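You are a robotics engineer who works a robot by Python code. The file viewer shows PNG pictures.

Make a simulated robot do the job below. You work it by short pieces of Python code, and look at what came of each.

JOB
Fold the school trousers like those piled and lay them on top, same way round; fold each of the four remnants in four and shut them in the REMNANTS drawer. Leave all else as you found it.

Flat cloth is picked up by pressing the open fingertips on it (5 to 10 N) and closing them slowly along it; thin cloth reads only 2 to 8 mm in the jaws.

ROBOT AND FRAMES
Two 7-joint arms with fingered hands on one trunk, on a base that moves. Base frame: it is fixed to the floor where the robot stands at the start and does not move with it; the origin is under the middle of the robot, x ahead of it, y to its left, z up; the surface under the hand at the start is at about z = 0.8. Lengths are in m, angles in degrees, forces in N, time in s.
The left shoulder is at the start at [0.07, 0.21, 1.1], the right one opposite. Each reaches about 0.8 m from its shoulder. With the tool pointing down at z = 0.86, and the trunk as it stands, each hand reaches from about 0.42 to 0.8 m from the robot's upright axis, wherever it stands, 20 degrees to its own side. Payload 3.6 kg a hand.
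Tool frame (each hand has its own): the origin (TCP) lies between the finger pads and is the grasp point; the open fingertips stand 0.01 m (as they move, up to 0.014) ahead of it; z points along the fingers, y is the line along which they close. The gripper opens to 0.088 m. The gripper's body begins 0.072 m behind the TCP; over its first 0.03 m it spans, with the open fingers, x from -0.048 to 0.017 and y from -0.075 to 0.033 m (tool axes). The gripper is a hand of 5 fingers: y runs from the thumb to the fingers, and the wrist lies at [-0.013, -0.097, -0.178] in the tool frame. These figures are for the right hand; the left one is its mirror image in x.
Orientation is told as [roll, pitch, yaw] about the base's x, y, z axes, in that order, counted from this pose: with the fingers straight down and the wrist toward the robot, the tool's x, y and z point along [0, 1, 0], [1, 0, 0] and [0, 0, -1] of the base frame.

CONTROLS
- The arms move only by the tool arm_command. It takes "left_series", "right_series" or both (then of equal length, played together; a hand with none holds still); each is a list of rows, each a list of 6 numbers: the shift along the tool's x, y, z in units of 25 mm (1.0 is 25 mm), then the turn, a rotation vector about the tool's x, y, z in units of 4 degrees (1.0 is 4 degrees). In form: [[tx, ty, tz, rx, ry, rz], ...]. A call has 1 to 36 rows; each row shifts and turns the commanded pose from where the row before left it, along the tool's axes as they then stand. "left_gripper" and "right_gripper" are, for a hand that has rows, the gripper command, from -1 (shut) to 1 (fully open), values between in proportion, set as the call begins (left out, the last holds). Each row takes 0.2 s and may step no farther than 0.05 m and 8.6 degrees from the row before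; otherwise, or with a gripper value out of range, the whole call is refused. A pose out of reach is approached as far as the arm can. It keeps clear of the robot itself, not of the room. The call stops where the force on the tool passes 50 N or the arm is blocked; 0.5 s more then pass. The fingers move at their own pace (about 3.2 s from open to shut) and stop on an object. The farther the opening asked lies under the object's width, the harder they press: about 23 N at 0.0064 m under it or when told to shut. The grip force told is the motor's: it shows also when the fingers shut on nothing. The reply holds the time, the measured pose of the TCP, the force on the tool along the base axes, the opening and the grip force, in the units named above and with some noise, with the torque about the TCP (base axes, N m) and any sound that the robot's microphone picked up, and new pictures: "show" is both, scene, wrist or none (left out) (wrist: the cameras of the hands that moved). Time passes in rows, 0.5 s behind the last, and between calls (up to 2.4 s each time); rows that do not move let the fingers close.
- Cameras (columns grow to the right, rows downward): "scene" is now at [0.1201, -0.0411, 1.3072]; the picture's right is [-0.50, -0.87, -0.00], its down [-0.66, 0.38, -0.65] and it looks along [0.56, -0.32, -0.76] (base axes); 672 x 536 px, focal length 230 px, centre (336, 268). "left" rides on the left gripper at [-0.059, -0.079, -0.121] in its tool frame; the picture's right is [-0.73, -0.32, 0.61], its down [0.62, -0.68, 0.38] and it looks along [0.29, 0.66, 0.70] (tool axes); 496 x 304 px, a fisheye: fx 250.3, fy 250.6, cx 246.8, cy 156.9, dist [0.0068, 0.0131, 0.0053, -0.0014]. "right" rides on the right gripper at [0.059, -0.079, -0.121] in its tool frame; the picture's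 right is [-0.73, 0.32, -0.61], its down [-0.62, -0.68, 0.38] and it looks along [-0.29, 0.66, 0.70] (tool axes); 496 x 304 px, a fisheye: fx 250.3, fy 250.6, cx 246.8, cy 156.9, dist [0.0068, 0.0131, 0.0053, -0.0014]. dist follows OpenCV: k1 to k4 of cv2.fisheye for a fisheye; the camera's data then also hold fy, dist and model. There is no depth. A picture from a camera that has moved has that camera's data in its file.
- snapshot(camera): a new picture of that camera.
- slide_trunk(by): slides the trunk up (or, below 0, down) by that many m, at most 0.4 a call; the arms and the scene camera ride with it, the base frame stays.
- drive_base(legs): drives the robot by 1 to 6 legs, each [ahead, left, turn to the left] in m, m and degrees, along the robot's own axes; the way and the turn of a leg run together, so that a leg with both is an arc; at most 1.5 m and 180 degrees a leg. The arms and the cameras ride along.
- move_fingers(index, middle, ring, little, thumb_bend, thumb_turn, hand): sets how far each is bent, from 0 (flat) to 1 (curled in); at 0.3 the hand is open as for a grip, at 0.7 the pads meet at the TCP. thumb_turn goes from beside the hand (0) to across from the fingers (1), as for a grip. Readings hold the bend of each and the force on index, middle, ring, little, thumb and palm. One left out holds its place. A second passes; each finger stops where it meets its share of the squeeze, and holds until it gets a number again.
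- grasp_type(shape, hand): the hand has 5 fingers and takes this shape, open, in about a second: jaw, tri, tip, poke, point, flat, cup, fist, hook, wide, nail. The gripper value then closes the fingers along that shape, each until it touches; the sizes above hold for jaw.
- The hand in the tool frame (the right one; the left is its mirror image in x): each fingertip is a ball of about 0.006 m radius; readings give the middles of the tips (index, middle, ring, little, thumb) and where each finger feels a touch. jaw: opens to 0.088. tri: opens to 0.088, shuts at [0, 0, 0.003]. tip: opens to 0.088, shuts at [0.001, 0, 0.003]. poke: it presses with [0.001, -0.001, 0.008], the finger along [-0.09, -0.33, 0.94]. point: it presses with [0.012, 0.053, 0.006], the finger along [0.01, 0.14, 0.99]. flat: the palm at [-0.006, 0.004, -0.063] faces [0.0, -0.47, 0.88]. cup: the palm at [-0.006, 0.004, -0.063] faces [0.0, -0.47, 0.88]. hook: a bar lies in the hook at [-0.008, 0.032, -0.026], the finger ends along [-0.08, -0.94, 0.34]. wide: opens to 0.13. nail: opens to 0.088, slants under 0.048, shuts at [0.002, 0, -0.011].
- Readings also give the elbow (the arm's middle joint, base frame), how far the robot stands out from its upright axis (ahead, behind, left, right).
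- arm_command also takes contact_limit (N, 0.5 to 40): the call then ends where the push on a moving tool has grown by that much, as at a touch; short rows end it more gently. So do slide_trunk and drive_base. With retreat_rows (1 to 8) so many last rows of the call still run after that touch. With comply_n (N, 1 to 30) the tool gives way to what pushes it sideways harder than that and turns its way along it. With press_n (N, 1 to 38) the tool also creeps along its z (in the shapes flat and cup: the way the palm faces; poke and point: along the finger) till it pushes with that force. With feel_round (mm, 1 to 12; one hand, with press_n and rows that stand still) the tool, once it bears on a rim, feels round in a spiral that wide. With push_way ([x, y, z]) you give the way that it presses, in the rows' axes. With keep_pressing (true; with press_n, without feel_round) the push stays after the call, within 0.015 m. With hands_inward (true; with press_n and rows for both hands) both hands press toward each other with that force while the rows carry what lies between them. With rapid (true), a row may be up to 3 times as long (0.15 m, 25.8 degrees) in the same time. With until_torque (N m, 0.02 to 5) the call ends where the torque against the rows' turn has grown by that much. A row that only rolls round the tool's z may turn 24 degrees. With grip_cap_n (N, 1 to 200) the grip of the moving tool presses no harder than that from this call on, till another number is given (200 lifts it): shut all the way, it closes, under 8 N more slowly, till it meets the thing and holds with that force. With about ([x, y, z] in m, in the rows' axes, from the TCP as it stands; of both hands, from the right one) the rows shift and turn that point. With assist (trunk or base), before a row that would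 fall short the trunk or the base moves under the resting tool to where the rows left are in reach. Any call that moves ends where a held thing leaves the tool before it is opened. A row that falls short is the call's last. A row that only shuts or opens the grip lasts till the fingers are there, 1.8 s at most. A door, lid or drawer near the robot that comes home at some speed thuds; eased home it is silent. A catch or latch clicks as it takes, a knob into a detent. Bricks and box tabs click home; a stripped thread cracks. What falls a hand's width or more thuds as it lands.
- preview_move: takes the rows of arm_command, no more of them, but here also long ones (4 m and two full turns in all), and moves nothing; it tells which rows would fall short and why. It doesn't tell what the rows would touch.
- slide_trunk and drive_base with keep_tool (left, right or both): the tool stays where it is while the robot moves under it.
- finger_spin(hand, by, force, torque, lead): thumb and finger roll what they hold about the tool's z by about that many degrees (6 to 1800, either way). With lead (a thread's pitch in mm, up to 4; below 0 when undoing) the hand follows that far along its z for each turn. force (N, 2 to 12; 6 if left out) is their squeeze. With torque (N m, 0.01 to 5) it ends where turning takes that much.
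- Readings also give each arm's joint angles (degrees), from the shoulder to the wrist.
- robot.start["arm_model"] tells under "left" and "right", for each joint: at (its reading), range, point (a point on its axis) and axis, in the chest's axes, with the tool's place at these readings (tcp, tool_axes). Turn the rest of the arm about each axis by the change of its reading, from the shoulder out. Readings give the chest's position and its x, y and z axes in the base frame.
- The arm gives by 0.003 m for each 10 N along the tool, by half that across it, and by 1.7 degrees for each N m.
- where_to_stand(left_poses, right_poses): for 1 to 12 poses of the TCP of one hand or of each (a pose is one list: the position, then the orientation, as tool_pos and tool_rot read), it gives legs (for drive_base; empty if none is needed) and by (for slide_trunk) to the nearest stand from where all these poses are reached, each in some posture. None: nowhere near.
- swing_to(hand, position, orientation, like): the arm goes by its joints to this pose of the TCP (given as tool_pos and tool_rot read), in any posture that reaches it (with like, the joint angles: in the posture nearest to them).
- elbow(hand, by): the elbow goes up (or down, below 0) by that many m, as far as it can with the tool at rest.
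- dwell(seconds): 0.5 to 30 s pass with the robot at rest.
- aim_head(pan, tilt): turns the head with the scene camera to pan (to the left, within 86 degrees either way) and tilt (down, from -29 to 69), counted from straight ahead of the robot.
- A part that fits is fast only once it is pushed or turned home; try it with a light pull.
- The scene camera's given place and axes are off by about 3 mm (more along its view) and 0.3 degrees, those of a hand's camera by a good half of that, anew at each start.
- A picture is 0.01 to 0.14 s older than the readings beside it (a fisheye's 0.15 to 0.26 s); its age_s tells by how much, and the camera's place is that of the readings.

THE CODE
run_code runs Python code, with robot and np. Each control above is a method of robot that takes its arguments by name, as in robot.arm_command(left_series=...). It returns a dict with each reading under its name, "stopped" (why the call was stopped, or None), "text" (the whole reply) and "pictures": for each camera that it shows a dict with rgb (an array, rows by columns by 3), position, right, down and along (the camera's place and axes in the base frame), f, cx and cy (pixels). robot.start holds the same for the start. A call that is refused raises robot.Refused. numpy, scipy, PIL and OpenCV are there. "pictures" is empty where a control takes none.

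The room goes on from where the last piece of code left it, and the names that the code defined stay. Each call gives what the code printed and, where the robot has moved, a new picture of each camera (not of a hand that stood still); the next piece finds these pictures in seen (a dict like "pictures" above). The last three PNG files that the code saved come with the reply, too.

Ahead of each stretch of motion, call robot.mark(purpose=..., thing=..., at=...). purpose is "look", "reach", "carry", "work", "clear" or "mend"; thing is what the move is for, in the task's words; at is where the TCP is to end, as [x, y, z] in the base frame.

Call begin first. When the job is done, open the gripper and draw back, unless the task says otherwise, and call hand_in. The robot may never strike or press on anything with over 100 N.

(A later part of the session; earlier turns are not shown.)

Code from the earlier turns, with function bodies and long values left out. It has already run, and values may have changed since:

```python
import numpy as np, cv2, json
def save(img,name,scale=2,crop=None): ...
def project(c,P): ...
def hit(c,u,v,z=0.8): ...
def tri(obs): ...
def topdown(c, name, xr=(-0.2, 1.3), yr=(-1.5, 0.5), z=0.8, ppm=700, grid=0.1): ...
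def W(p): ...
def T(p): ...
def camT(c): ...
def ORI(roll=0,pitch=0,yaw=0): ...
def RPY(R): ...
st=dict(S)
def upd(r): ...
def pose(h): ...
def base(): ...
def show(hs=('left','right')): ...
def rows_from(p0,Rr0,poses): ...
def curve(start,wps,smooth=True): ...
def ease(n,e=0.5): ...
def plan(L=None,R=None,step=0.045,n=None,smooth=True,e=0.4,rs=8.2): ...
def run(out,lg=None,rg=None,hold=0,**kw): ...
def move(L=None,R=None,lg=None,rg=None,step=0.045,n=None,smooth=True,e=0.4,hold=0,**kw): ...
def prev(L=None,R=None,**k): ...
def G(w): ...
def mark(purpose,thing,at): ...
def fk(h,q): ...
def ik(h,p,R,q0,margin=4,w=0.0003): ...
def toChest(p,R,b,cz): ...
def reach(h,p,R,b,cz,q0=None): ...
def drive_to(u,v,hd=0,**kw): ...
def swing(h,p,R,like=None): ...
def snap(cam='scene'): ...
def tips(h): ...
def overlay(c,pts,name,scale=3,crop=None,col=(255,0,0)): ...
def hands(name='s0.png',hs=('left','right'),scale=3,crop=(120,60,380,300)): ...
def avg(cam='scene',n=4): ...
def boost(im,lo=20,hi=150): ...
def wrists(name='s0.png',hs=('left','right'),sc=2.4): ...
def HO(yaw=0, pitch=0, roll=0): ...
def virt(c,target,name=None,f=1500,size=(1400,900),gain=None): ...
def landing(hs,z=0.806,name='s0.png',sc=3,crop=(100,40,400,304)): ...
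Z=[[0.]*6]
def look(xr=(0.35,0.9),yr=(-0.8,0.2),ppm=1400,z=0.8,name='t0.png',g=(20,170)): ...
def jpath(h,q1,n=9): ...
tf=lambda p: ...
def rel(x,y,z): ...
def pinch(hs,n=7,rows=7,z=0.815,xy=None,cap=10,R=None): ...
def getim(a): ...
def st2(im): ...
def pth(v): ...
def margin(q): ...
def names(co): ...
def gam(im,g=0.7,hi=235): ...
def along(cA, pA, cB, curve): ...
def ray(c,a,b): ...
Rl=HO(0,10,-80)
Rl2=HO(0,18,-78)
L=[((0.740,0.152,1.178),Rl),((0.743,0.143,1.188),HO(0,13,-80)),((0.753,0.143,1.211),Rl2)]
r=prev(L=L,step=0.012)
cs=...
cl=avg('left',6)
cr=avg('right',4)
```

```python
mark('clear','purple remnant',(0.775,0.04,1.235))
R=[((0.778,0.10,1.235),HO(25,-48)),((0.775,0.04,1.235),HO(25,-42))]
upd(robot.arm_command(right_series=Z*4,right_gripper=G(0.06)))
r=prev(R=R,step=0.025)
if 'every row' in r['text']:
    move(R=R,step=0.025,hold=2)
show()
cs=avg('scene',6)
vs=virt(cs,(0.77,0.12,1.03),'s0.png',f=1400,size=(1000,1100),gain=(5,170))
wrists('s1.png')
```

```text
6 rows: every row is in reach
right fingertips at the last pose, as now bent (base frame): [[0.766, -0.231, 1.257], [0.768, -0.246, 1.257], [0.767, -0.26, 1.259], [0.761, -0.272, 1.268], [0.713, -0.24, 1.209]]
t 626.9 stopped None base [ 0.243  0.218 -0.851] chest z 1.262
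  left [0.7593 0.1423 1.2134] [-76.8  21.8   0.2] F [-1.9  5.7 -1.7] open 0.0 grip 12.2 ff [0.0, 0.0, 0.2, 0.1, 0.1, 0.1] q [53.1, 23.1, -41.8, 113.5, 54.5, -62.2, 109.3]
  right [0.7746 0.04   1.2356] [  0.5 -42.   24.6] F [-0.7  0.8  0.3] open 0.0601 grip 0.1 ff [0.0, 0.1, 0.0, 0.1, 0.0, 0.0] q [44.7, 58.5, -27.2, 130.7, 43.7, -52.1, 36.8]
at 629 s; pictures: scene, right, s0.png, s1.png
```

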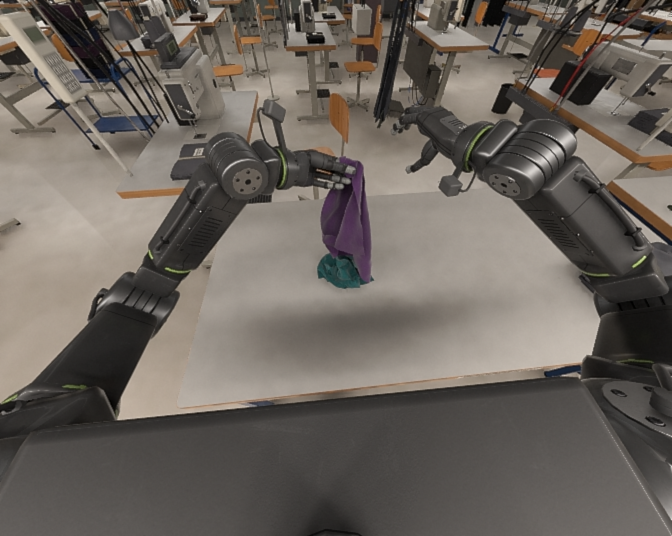

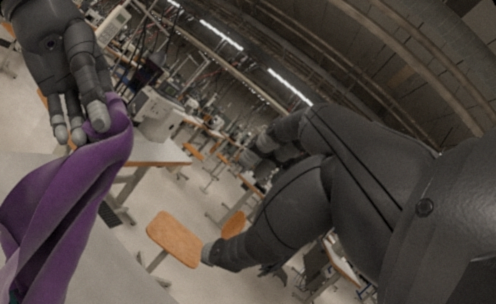

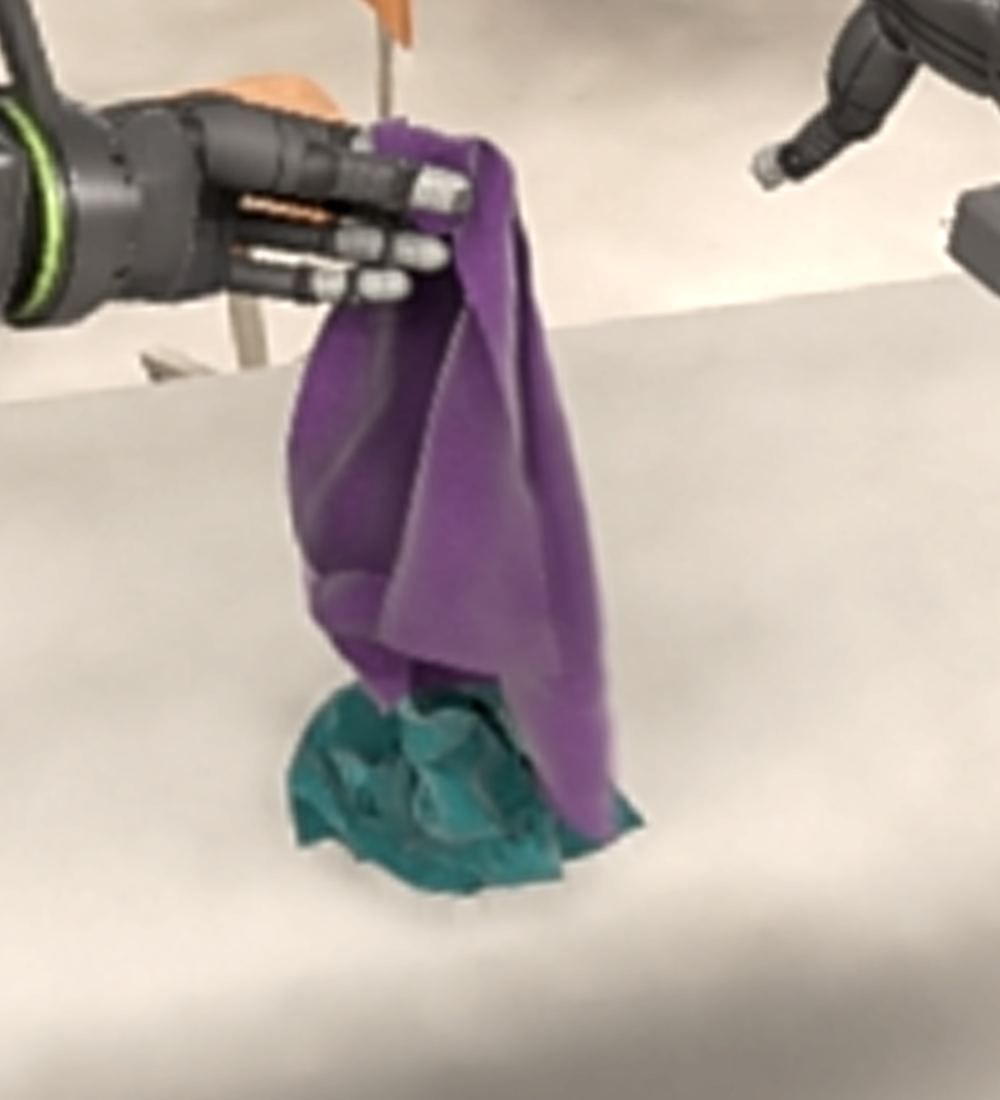

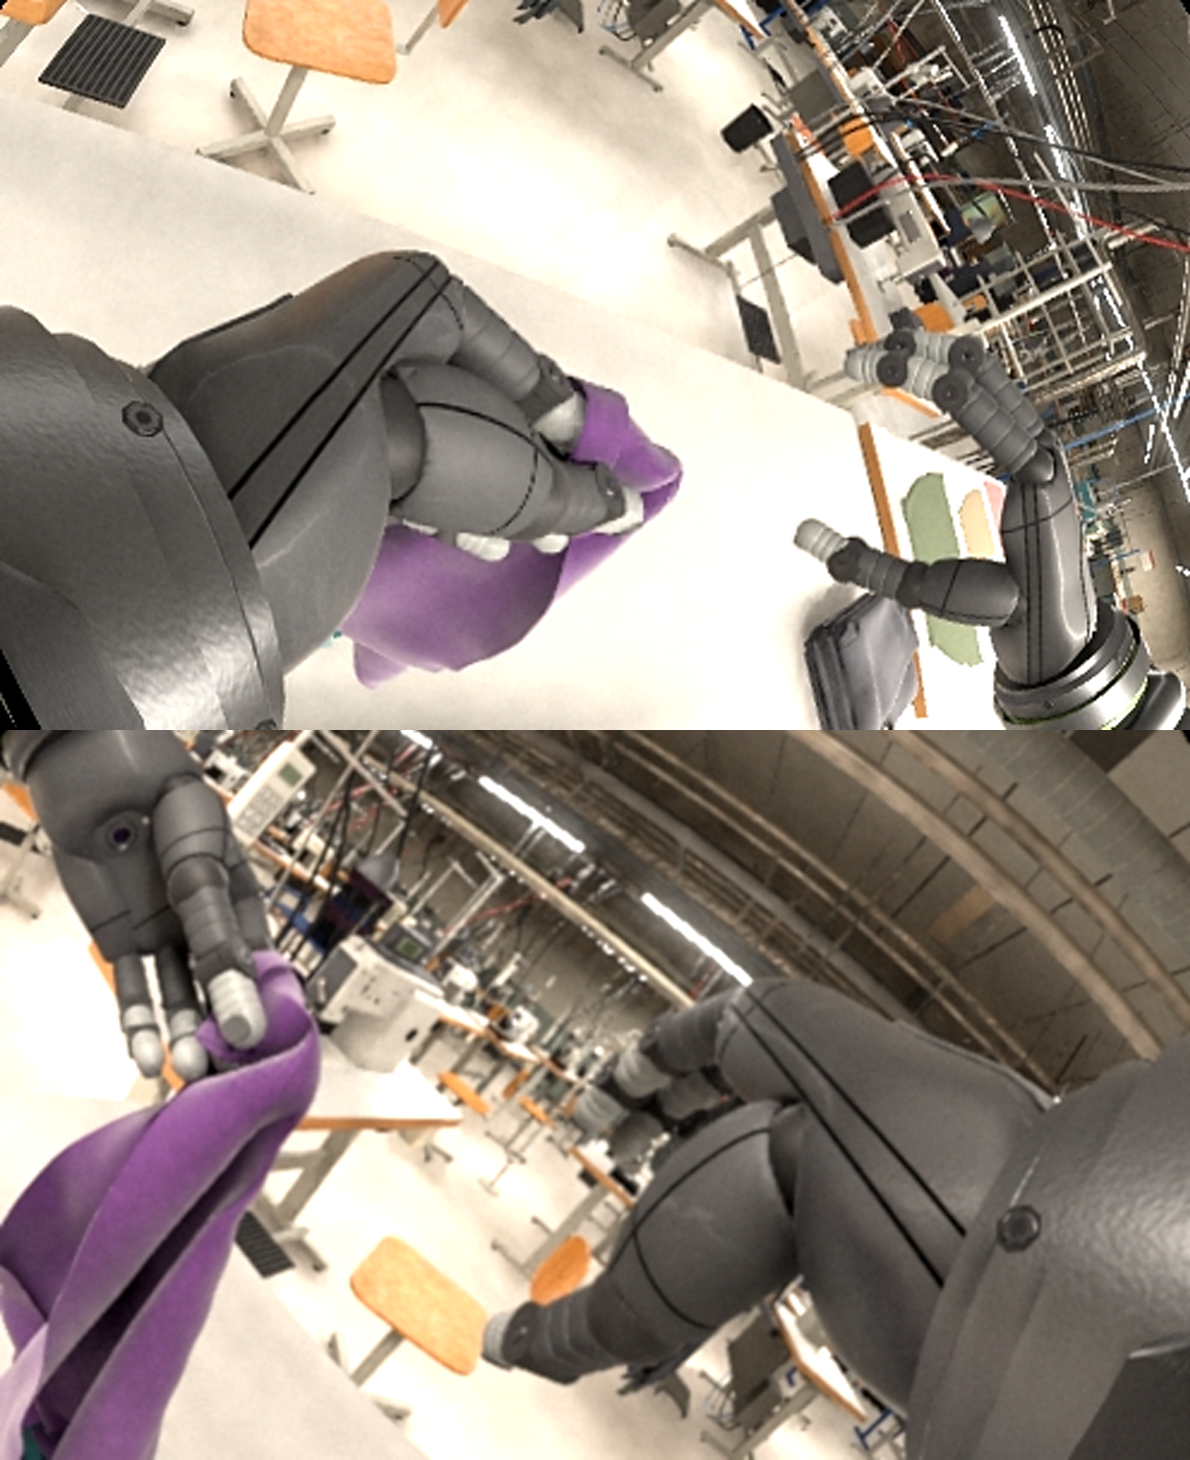

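```python
RL=HO(-35,-48,-10); RR=HO(15,0,80)
print(reach('left',np.array((0.80,0.22,1.27)),RL,base(),1.26,st['left_joint angles']))
print(reach('right',np.array((0.78,-0.02,1.0)),RR,base(),1.26,[16,28,-28,76,120,-50,-12]))
L=[((0.775,0.18,1.24),HO(-12,-12,-50)),((0.80,0.22,1.27),RL)]
R=[((0.775,-0.02,1.13),HO(22,-22,40)),((0.78,-0.03,1.0),RR)]
r=prev(L=L,R=R)
```

```text
(array([ 70.,  41., -56., 117.,  39., -40.,  48.]), np.float64(0.0), array([0.31, 0.4 , 1.19]))
(array([ 29.,  40., -22.,  64., 128., -70.,  -8.]), np.float64(0.0), array([ 0.21, -0.4 ,  1.06]))
14 rows: every row is in reach
left fingertips at the last pose, as now bent (base frame): [[0.825, -0.085, 1.271], [0.837, -0.078, 1.267], [0.846, -0.068, 1.266], [0.856, -0.056, 1.273], [0.826, -0.077, 1.263]]
right fingertips at the last pose, as now bent (base frame): [[0.754, -0.306, 1.005], [0.754, -0.309, 0.99], [0.753, -0.315, 0.977], [0.753, -0.328, 0.967], [0.683, -0.3, 1.0]]
at 629 s; pictures: scene
```

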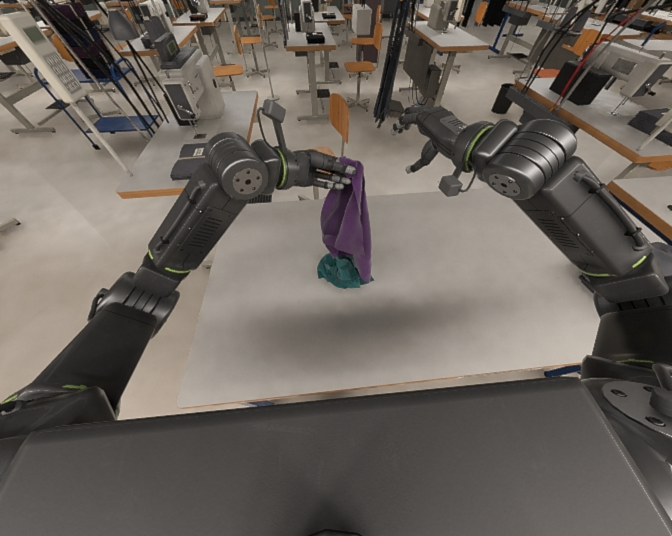

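```python
mark('reach','purple remnant: its second corner',(0.78,-0.03,1.0))
move(L=L,R=R,rg=G(0.04),hold=3)
show()
cs=avg('scene',8); cr=avg('right',6)
vs=virt(cs,(0.80,0.21,1.03),'s0.png',f=1500,size=(1000,1100),gain=(5,150))
vr=virt(cr,(0.80,0.21,1.03),'s1.png',f=700,size=(1000,1100),gain=(5,150))
```

```text
t 632.1 stopped None base [ 0.243  0.218 -0.851] chest z 1.2615
  left [0.7999 0.2198 1.27  ] [-10.3 -48.  -34.9] F [-1.1  0.6 -1.1] open 0.0 grip 12.1 ff [0.0, 0.0, 0.1, 0.1, 0.0, 0.1] q [65.5, 39.1, -49.9, 118.2, 39.8, -43.4, 43.7]
  right [ 0.7804 -0.0314  0.9996] [79.9  0.1 14.7] F [-1.1  0.7  0.1] open 0.0394 grip 0.0 ff [0.1, 0.1, 0.1, 0.1, 0.0, 0.0] q [29.3, 43.6, -26.0, 64.3, 133.4, -68.1, -10.1]
at 634 s; pictures: scene, right, left, s0.png, s1.png
```

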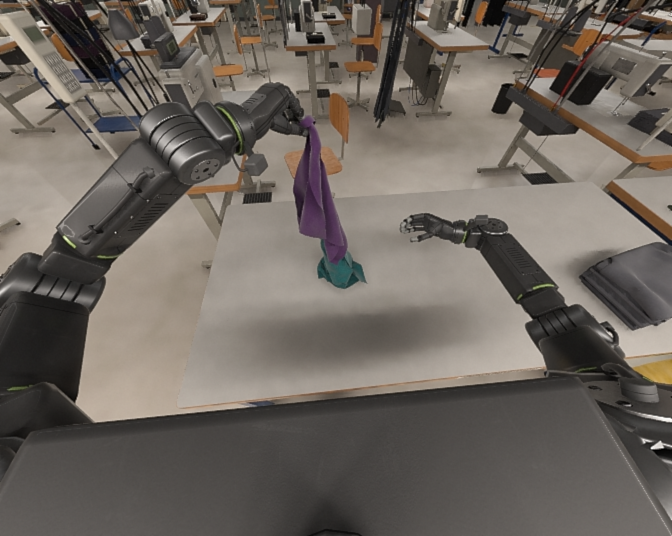

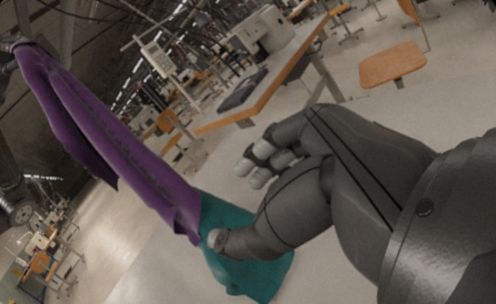

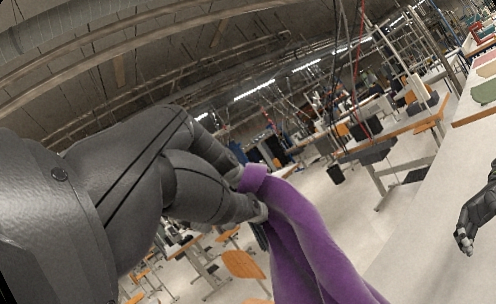

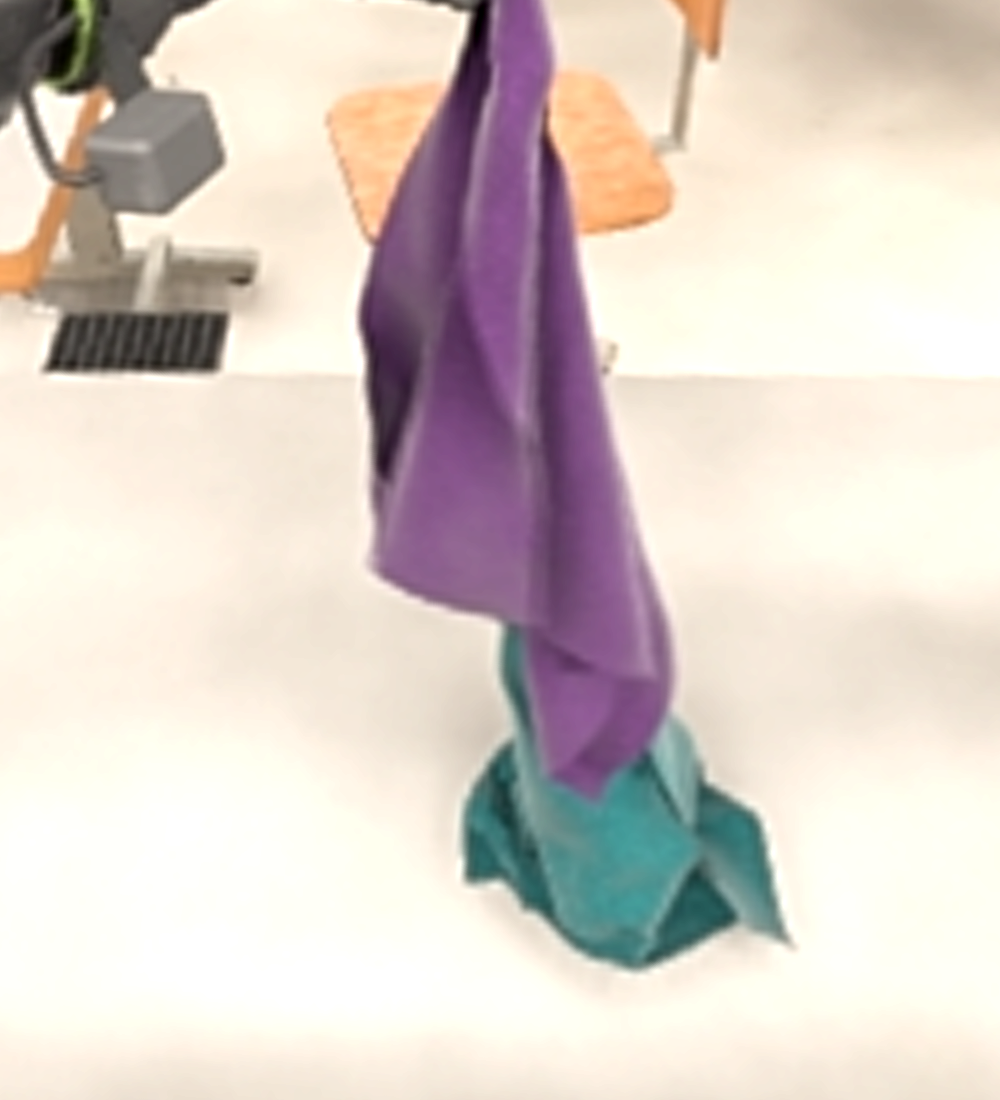

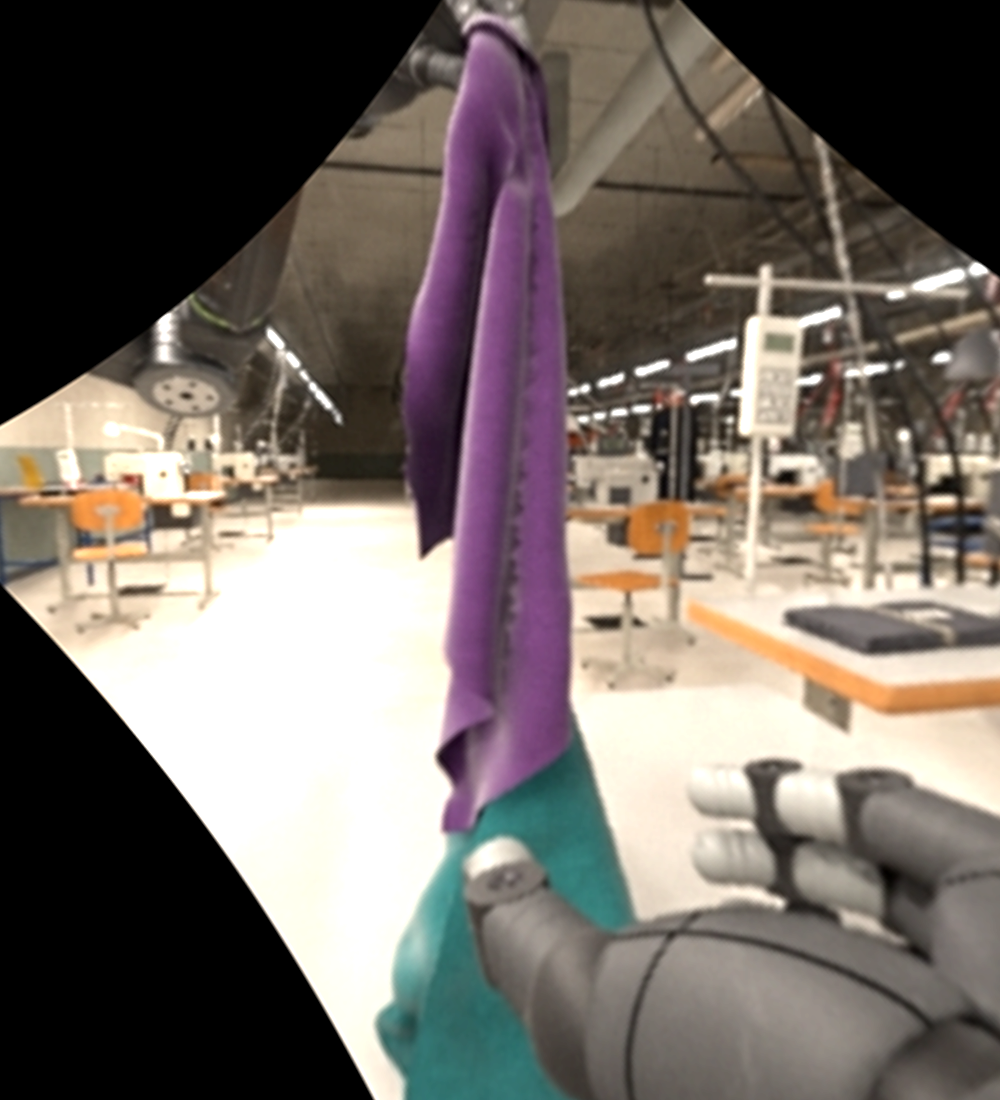

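```python
pl,_=pose('left')
for n,a,b in [('left corner',(370,568),(422,557)),('lowest',(598,802),(445,833)),('lowest2',(552,778),(472,830)),('curl',(655,680),(492,718))]:
    P,e=tri([(vs,*a),(vr,*b)]); print(n,np.round(P,3),np.round(e,1).tolist(),'dist',round(np.linalg.norm(P-pl),3))
vs2=virt(cs,(0.80,0.19,0.95),'s0.png',f=3300,size=(1100,1100),gain=(5,130))
vr2=virt(cr,(0.80,0.19,0.96),'s1.png',f=1700,size=(1100,1100),gain=(5,140))
print(cr['position'])
```

```text
left corner [0.771 0.26  1.03 ] [[1.6, 33.9], [15.6, -16.0]] dist 0.245
lowest [0.766 0.165 0.899] [[1.4, 5.6], [4.1, -3.8]] dist 0.377
lowest2 [0.784 0.185 0.889] [[2.2, 10.0], [6.8, -6.5]] dist 0.383
curl [0.785 0.143 0.964] [[0.4, 3.6], [2.5, -2.4]] dist 0.316
[ 0.73258419 -0.15597906  1.079     ]
at 634 s; pictures: s0.png, s1.png
```

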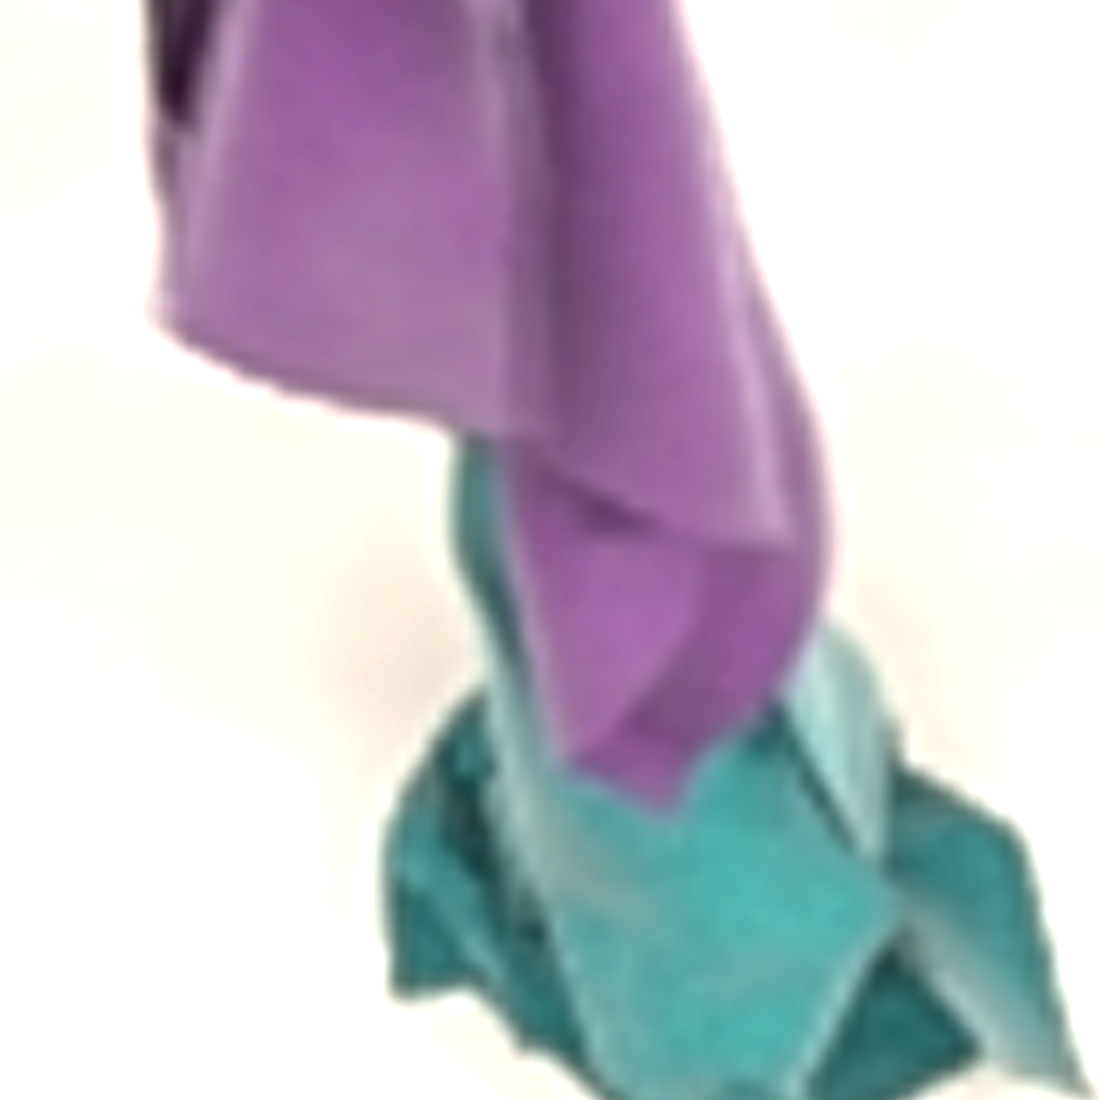

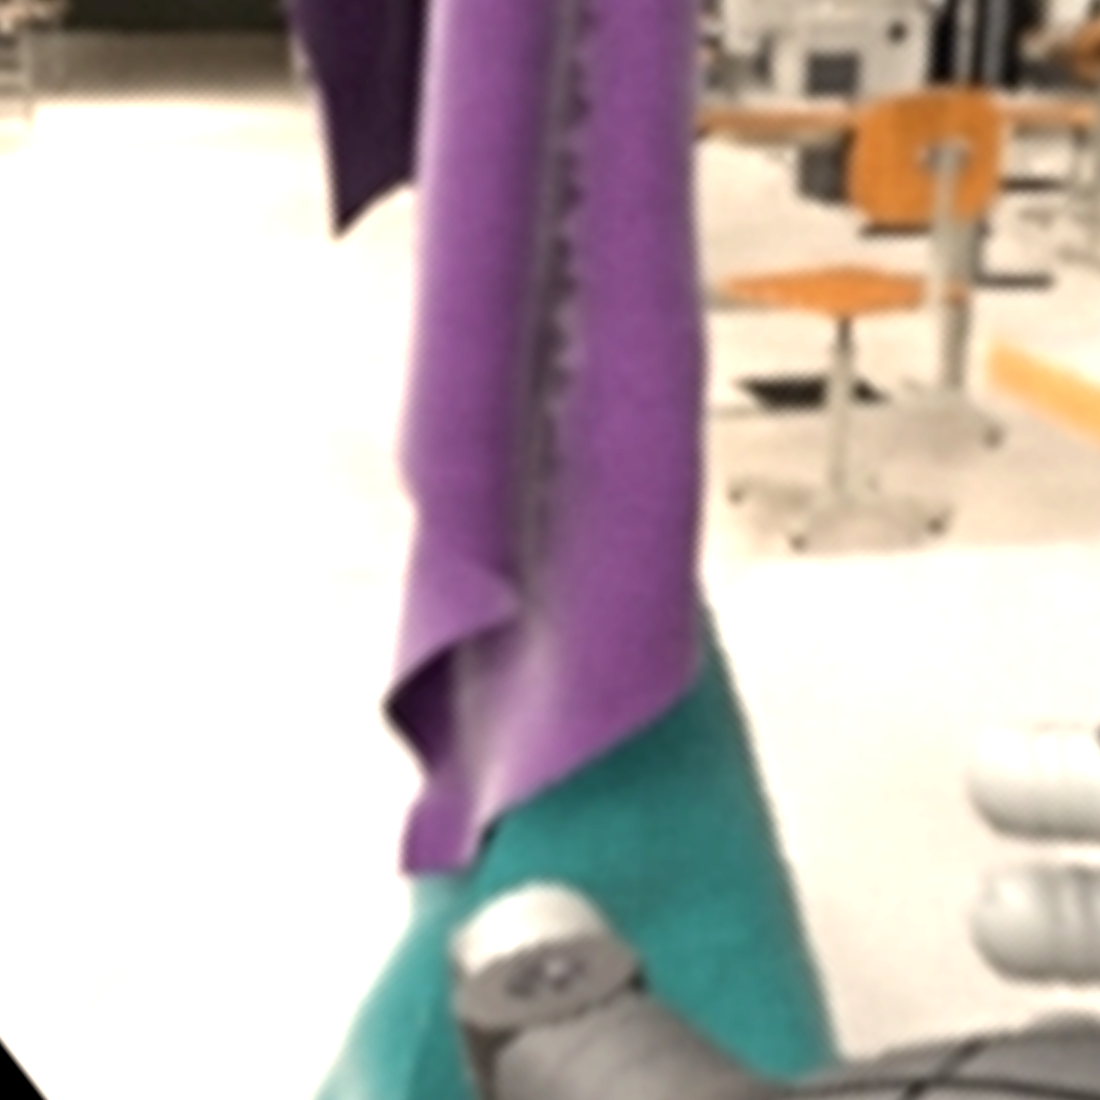

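```python
b=np.array([0.243,-0.09,0.0])
for p,Rr in [((0.80,0.22,1.27),RL),((0.74,-0.05,1.13),HO(-45,-35)),((0.71,-0.18,1.07),HO(-55,-25)),((0.85,-0.27,0.83),HO(-55,-10))]:
    print(p,reach('left',np.array(p),Rr,b,1.26,st['left_joint angles']))
mark('work','purple remnant: lay it open',(0.80,0.22,1.27))
drive_to(0.243,-0.09,0,keep_tool='left'); show()
```

```text
(0.8, 0.22, 1.27) (array([ 35.,  53.,   3.,  98., 101., -58., -24.]), np.float64(0.0), array([0.2 , 0.46, 1.13]))
(0.74, -0.05, 1.13) (array([ 55.,  50., -59., 128.,  38., -41.,  37.]), np.float64(0.0), array([0.25, 0.43, 1.15]))
(0.71, -0.18, 1.07) (array([ 60.,  27., -71., 117.,  36., -51.,  35.]), np.float64(0.0), array([0.32, 0.33, 1.12]))
(0.85, -0.27, 0.83) (array([ 60., -19., -90.,  17., 100., -21., -38.]), np.float64(0.015), array([0.31, 0.08, 1.12]))
t 640.3 stopped None base [ 0.243 -0.096  0.149] chest z 1.2607
  left [0.8002 0.2177 1.2702] [-10.5 -47.9 -35. ] F [-1.   0.3 -0.8] open 0.0 grip 11.9 ff [0.0, 0.0, 0.0, 0.1, 0.0, 0.0] q [50.4, 77.9, -34.0, 98.9, 137.5, -34.8, -42.5]
  right [ 0.7848 -0.3332  0.9998] [79.8  0.1 15.5] F [-1.   0.1  0.1] open 0.0394 grip 0.0 ff [0.1, 0.0, 0.1, 0.0, 0.0, 0.0] q [29.4, 43.6, -26.1, 64.3, 133.3, -68.1, -10.0]
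at 640 s; pictures: scene, right
```

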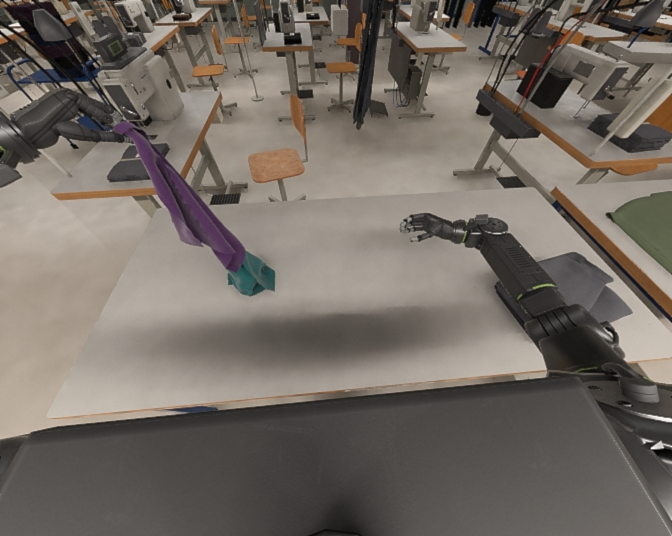

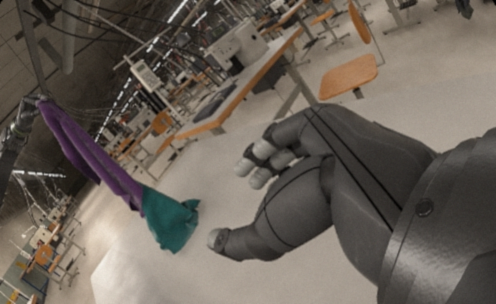

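```python
L=[((0.75,0.03,1.18),HO(-42,-40,-5)),((0.70,-0.15,1.06),HO(-52,-26))]
r=prev(L=L,step=0.035)
if 'every row' in r['text']:
    mark('work','purple remnant: lay it open',(0.70,-0.15,1.06))
    move(L=L,step=0.035,hold=2)
    show()
    cs=avg('scene',8); cr=avg('right',6)
    vs=virt(cs,(0.74,0.0,0.92),'s0.png',f=1300,size=(1300,1000),gain=(5,150))
    vr=virt(cr,(0.74,-0.02,0.93),'s1.png',f=800,size=(1100,1000),gain=(5,150))
    topdown(dict(cs,rgb=boost(cs['rgb'],5,150)),'t0.png',xr=(0.4,1.0),yr=(-1.15,-0.45),z=0.9,ppm=1300)
```

```text
15 rows: every row is in reach
left fingertips at the last pose, as now bent (base frame): [[0.598, -0.395, 1.058], [0.612, -0.39, 1.057], [0.622, -0.382, 1.06], [0.634, -0.376, 1.07], [0.601, -0.386, 1.054]]
t 644.3 stopped None base [ 0.243 -0.096  0.149] chest z 1.2607
  left [ 0.6996 -0.1509  1.0598] [ -0. -26. -52.] F [-0.4  0.8 -0.1] open 0.0 grip 12.3 ff [0.0, 0.0, 0.1, 0.0, 0.0, 0.1] q [52.8, 33.0, -67.3, 124.5, 30.7, -52.2, 36.3]
  right [ 0.7848 -0.3341  0.9996] [79.8  0.1 15.5] F [-0.9  0.3  0.4] open 0.0394 grip 0.0 ff [0.0, 0.0, 0.0, 0.1, 0.0, 0.0] q [29.3, 43.7, -26.1, 64.5, 133.3, -68.0, -10.0]
at 646 s; pictures: scene, left, s0.png, s1.png, t0.png
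```

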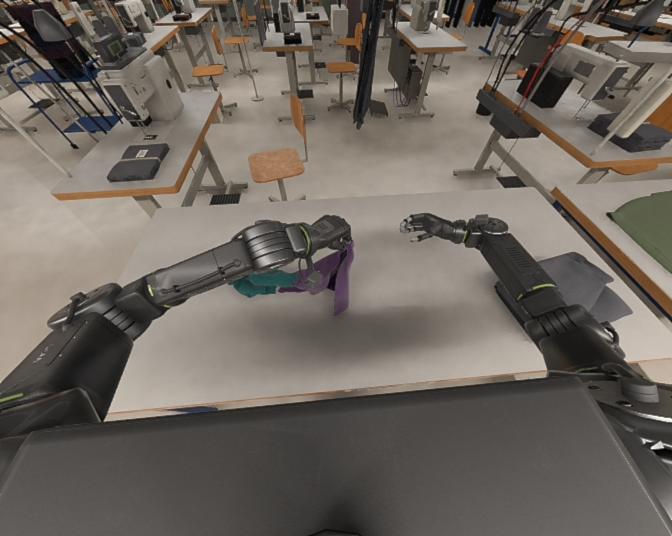

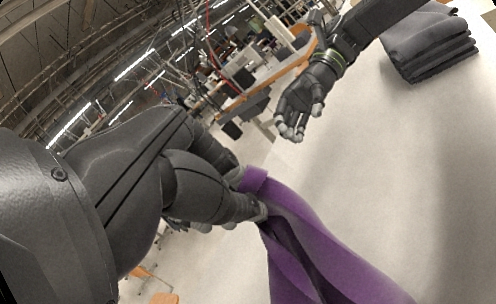

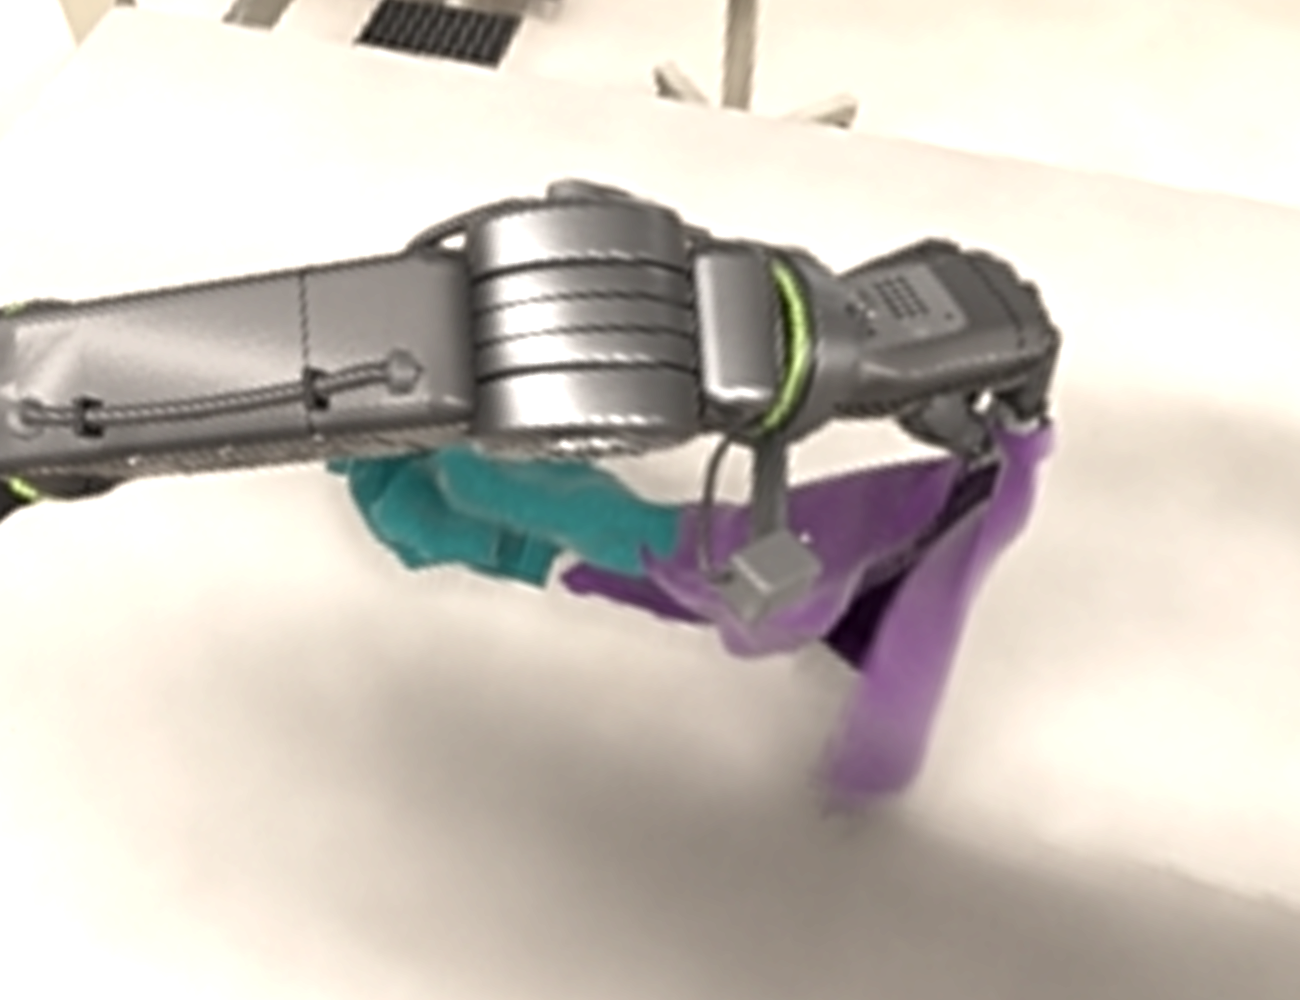

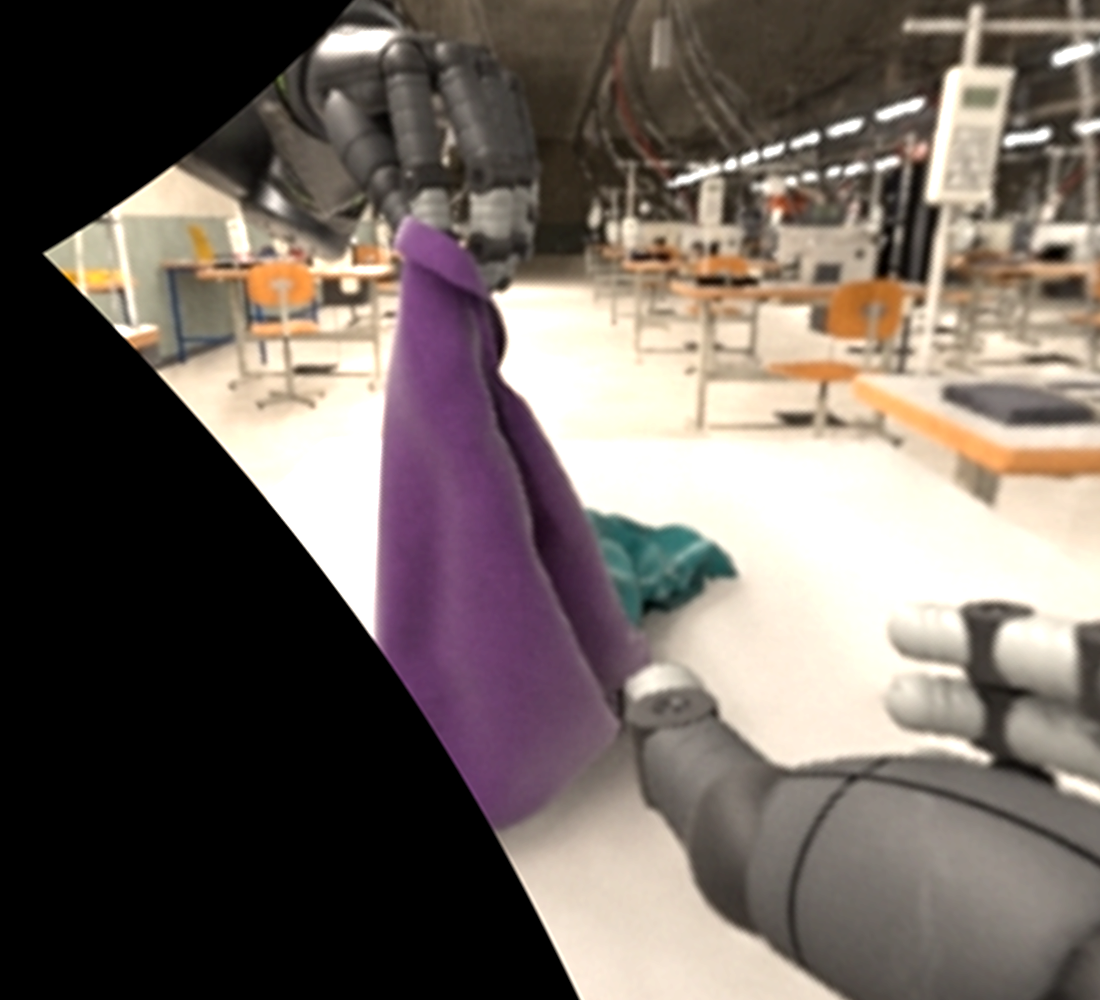

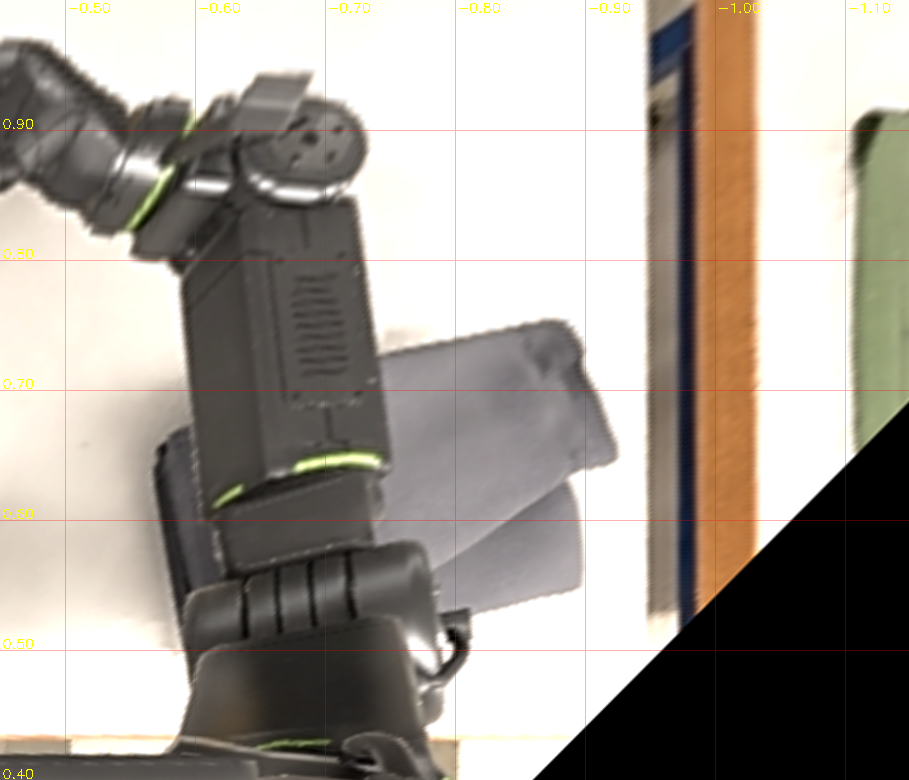

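```python
cs=avg('scene',8)
vs=virt(cs,(0.72,0.0,0.83),'s0.png',f=2400,size=(1400,1000),gain=(5,130))
topdown(dict(cs,rgb=boost(cs['rgb'],5,150)),'t0.png',xr=(0.55,0.95),yr=(-0.25,0.35),z=0.803,ppm=2000)
for p,Rr in [((0.72,-0.15,1.08),HO(0,-22)),((0.72,-0.15,1.08),HO(30,-20)),((0.72,-0.12,1.08),HO(45,-20)),((0.84,-0.15,0.83),HO(20,-10)),((0.84,-0.15,0.83),HO(0,-15))]:
    print(p,reach('left',np.array(p),Rr,base(),1.26,st['left_joint angles']))
```

```text
(0.72, -0.15, 1.08) (array([ 121.,   -2., -125.,  117.,   49.,  -77.,  133.]), np.float64(0.0), array([0.34, 0.18, 1.4 ]))
(0.72, -0.15, 1.08) (array([  5., -19., -44., 113., -63., -77.,  47.]), np.float64(0.0764), array([0.11, 0.09, 0.98]))
(0.72, -0.12, 1.08) (array([  2., -19., -42., 114., -71., -77.,  54.]), np.float64(0.0974), array([0.1 , 0.09, 0.98]))
(0.84, -0.15, 0.83) (array([ 49., -10., -75.,  46.,  -2., -71.,  90.]), np.float64(0.0), array([0.3 , 0.13, 1.07]))
(0.84, -0.15, 0.83) (array([ 44.,   0., -73.,  61.,  -8., -59.,  77.]), np.float64(0.0), array([0.29, 0.19, 1.05]))
at 646 s; pictures: s0.png, t0.png
```

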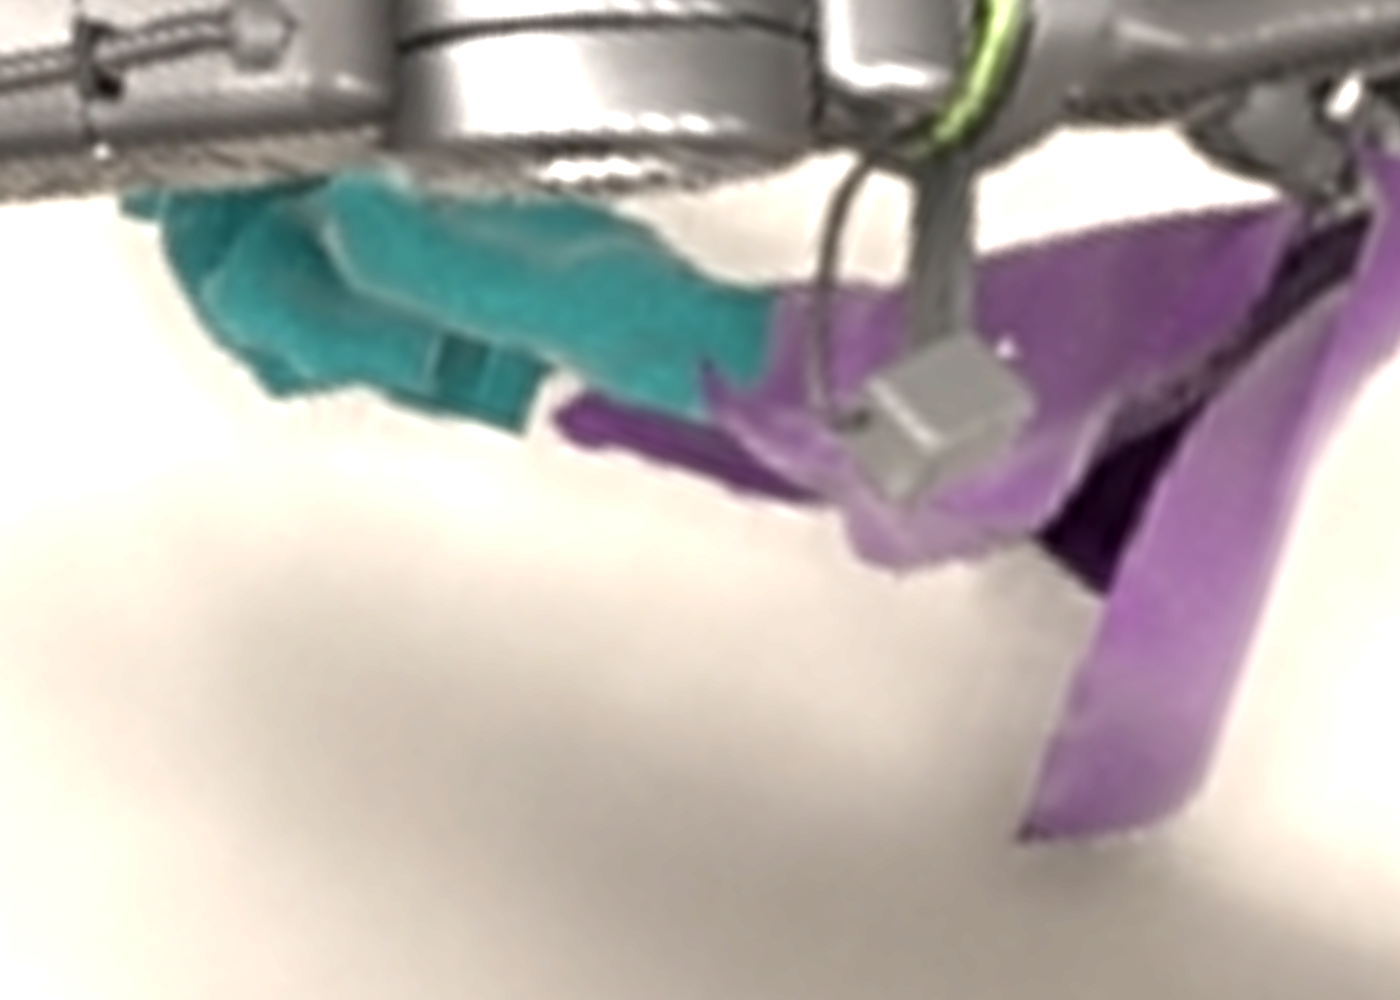

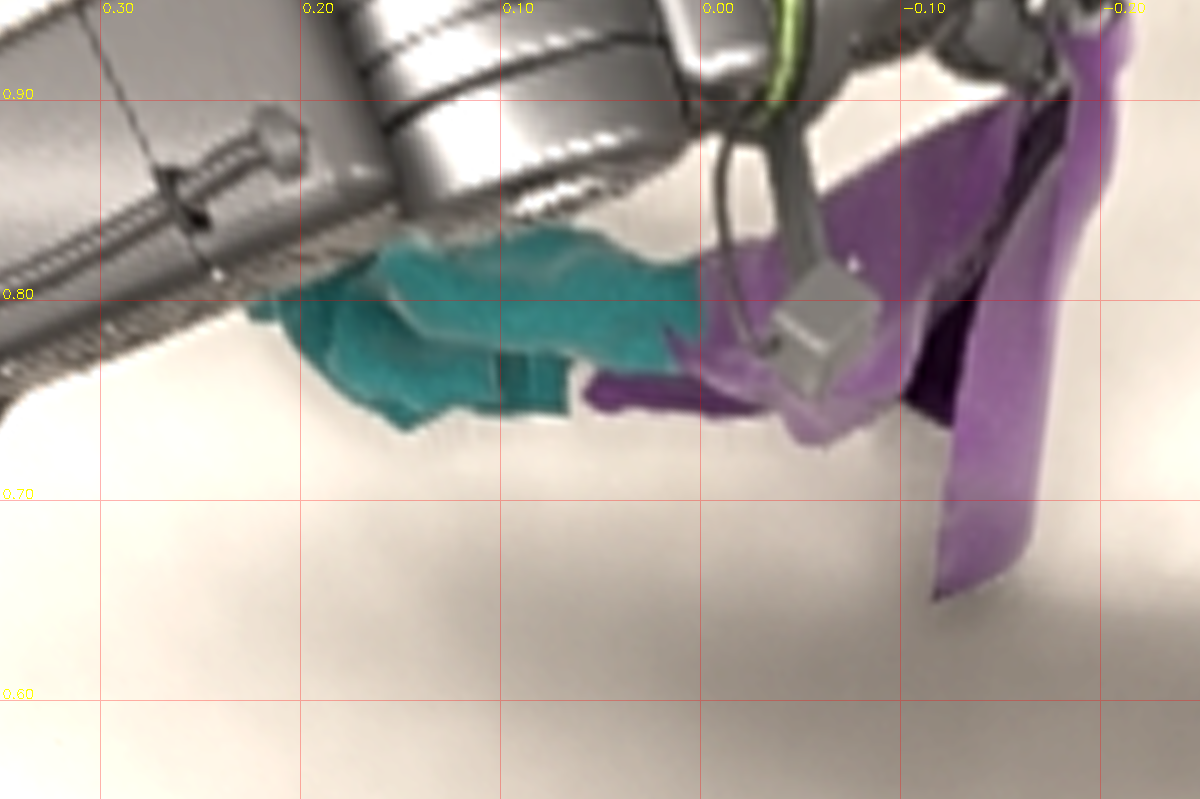

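```python
for p,Rr in [((0.78,0.0,1.3),HO(-40,-55)),((0.80,0.02,1.56),HO(-30,-85)),((0.80,0.02,1.6),HO(-30,-90)),((0.80,-0.05,1.58),HO(-35,-80))]:
    print(p,reach('left',np.array(p),Rr,base(),1.26,st['left_joint angles']))
L=[((0.74,-0.07,1.17),HO(-46,-40)),((0.78,0.0,1.33),HO(-40,-58)),((0.80,0.0,1.57),HO(-32,-84))]
r=prev(L=L,step=0.04)
```

```text
(0.78, 0.0, 1.3) (array([ 63.,  55., -44., 124.,  44., -34.,  39.]), np.float64(0.0), array([0.25, 0.45, 1.19]))
(0.8, 0.02, 1.56) (array([ 81.,  35., -32., 108.,  27., -38.,  44.]), np.float64(0.0), array([0.33, 0.38, 1.24]))
(0.8, 0.02, 1.6) (array([ 85.,  32., -31., 103.,  24., -35.,  44.]), np.float64(0.0), array([0.34, 0.36, 1.26]))
(0.8, -0.05, 1.58) (array([ 90.,  27., -38., 100.,  32., -41.,  42.]), np.float64(0.0), array([0.35, 0.34, 1.28]))
18 rows: every row is in reach
left fingertips at the last pose, as now bent (base frame): [[0.747, -0.29, 1.574], [0.759, -0.281, 1.572], [0.766, -0.27, 1.57], [0.77, -0.254, 1.573], [0.751, -0.286, 1.565]]
at 646 s; pictures: scene
```

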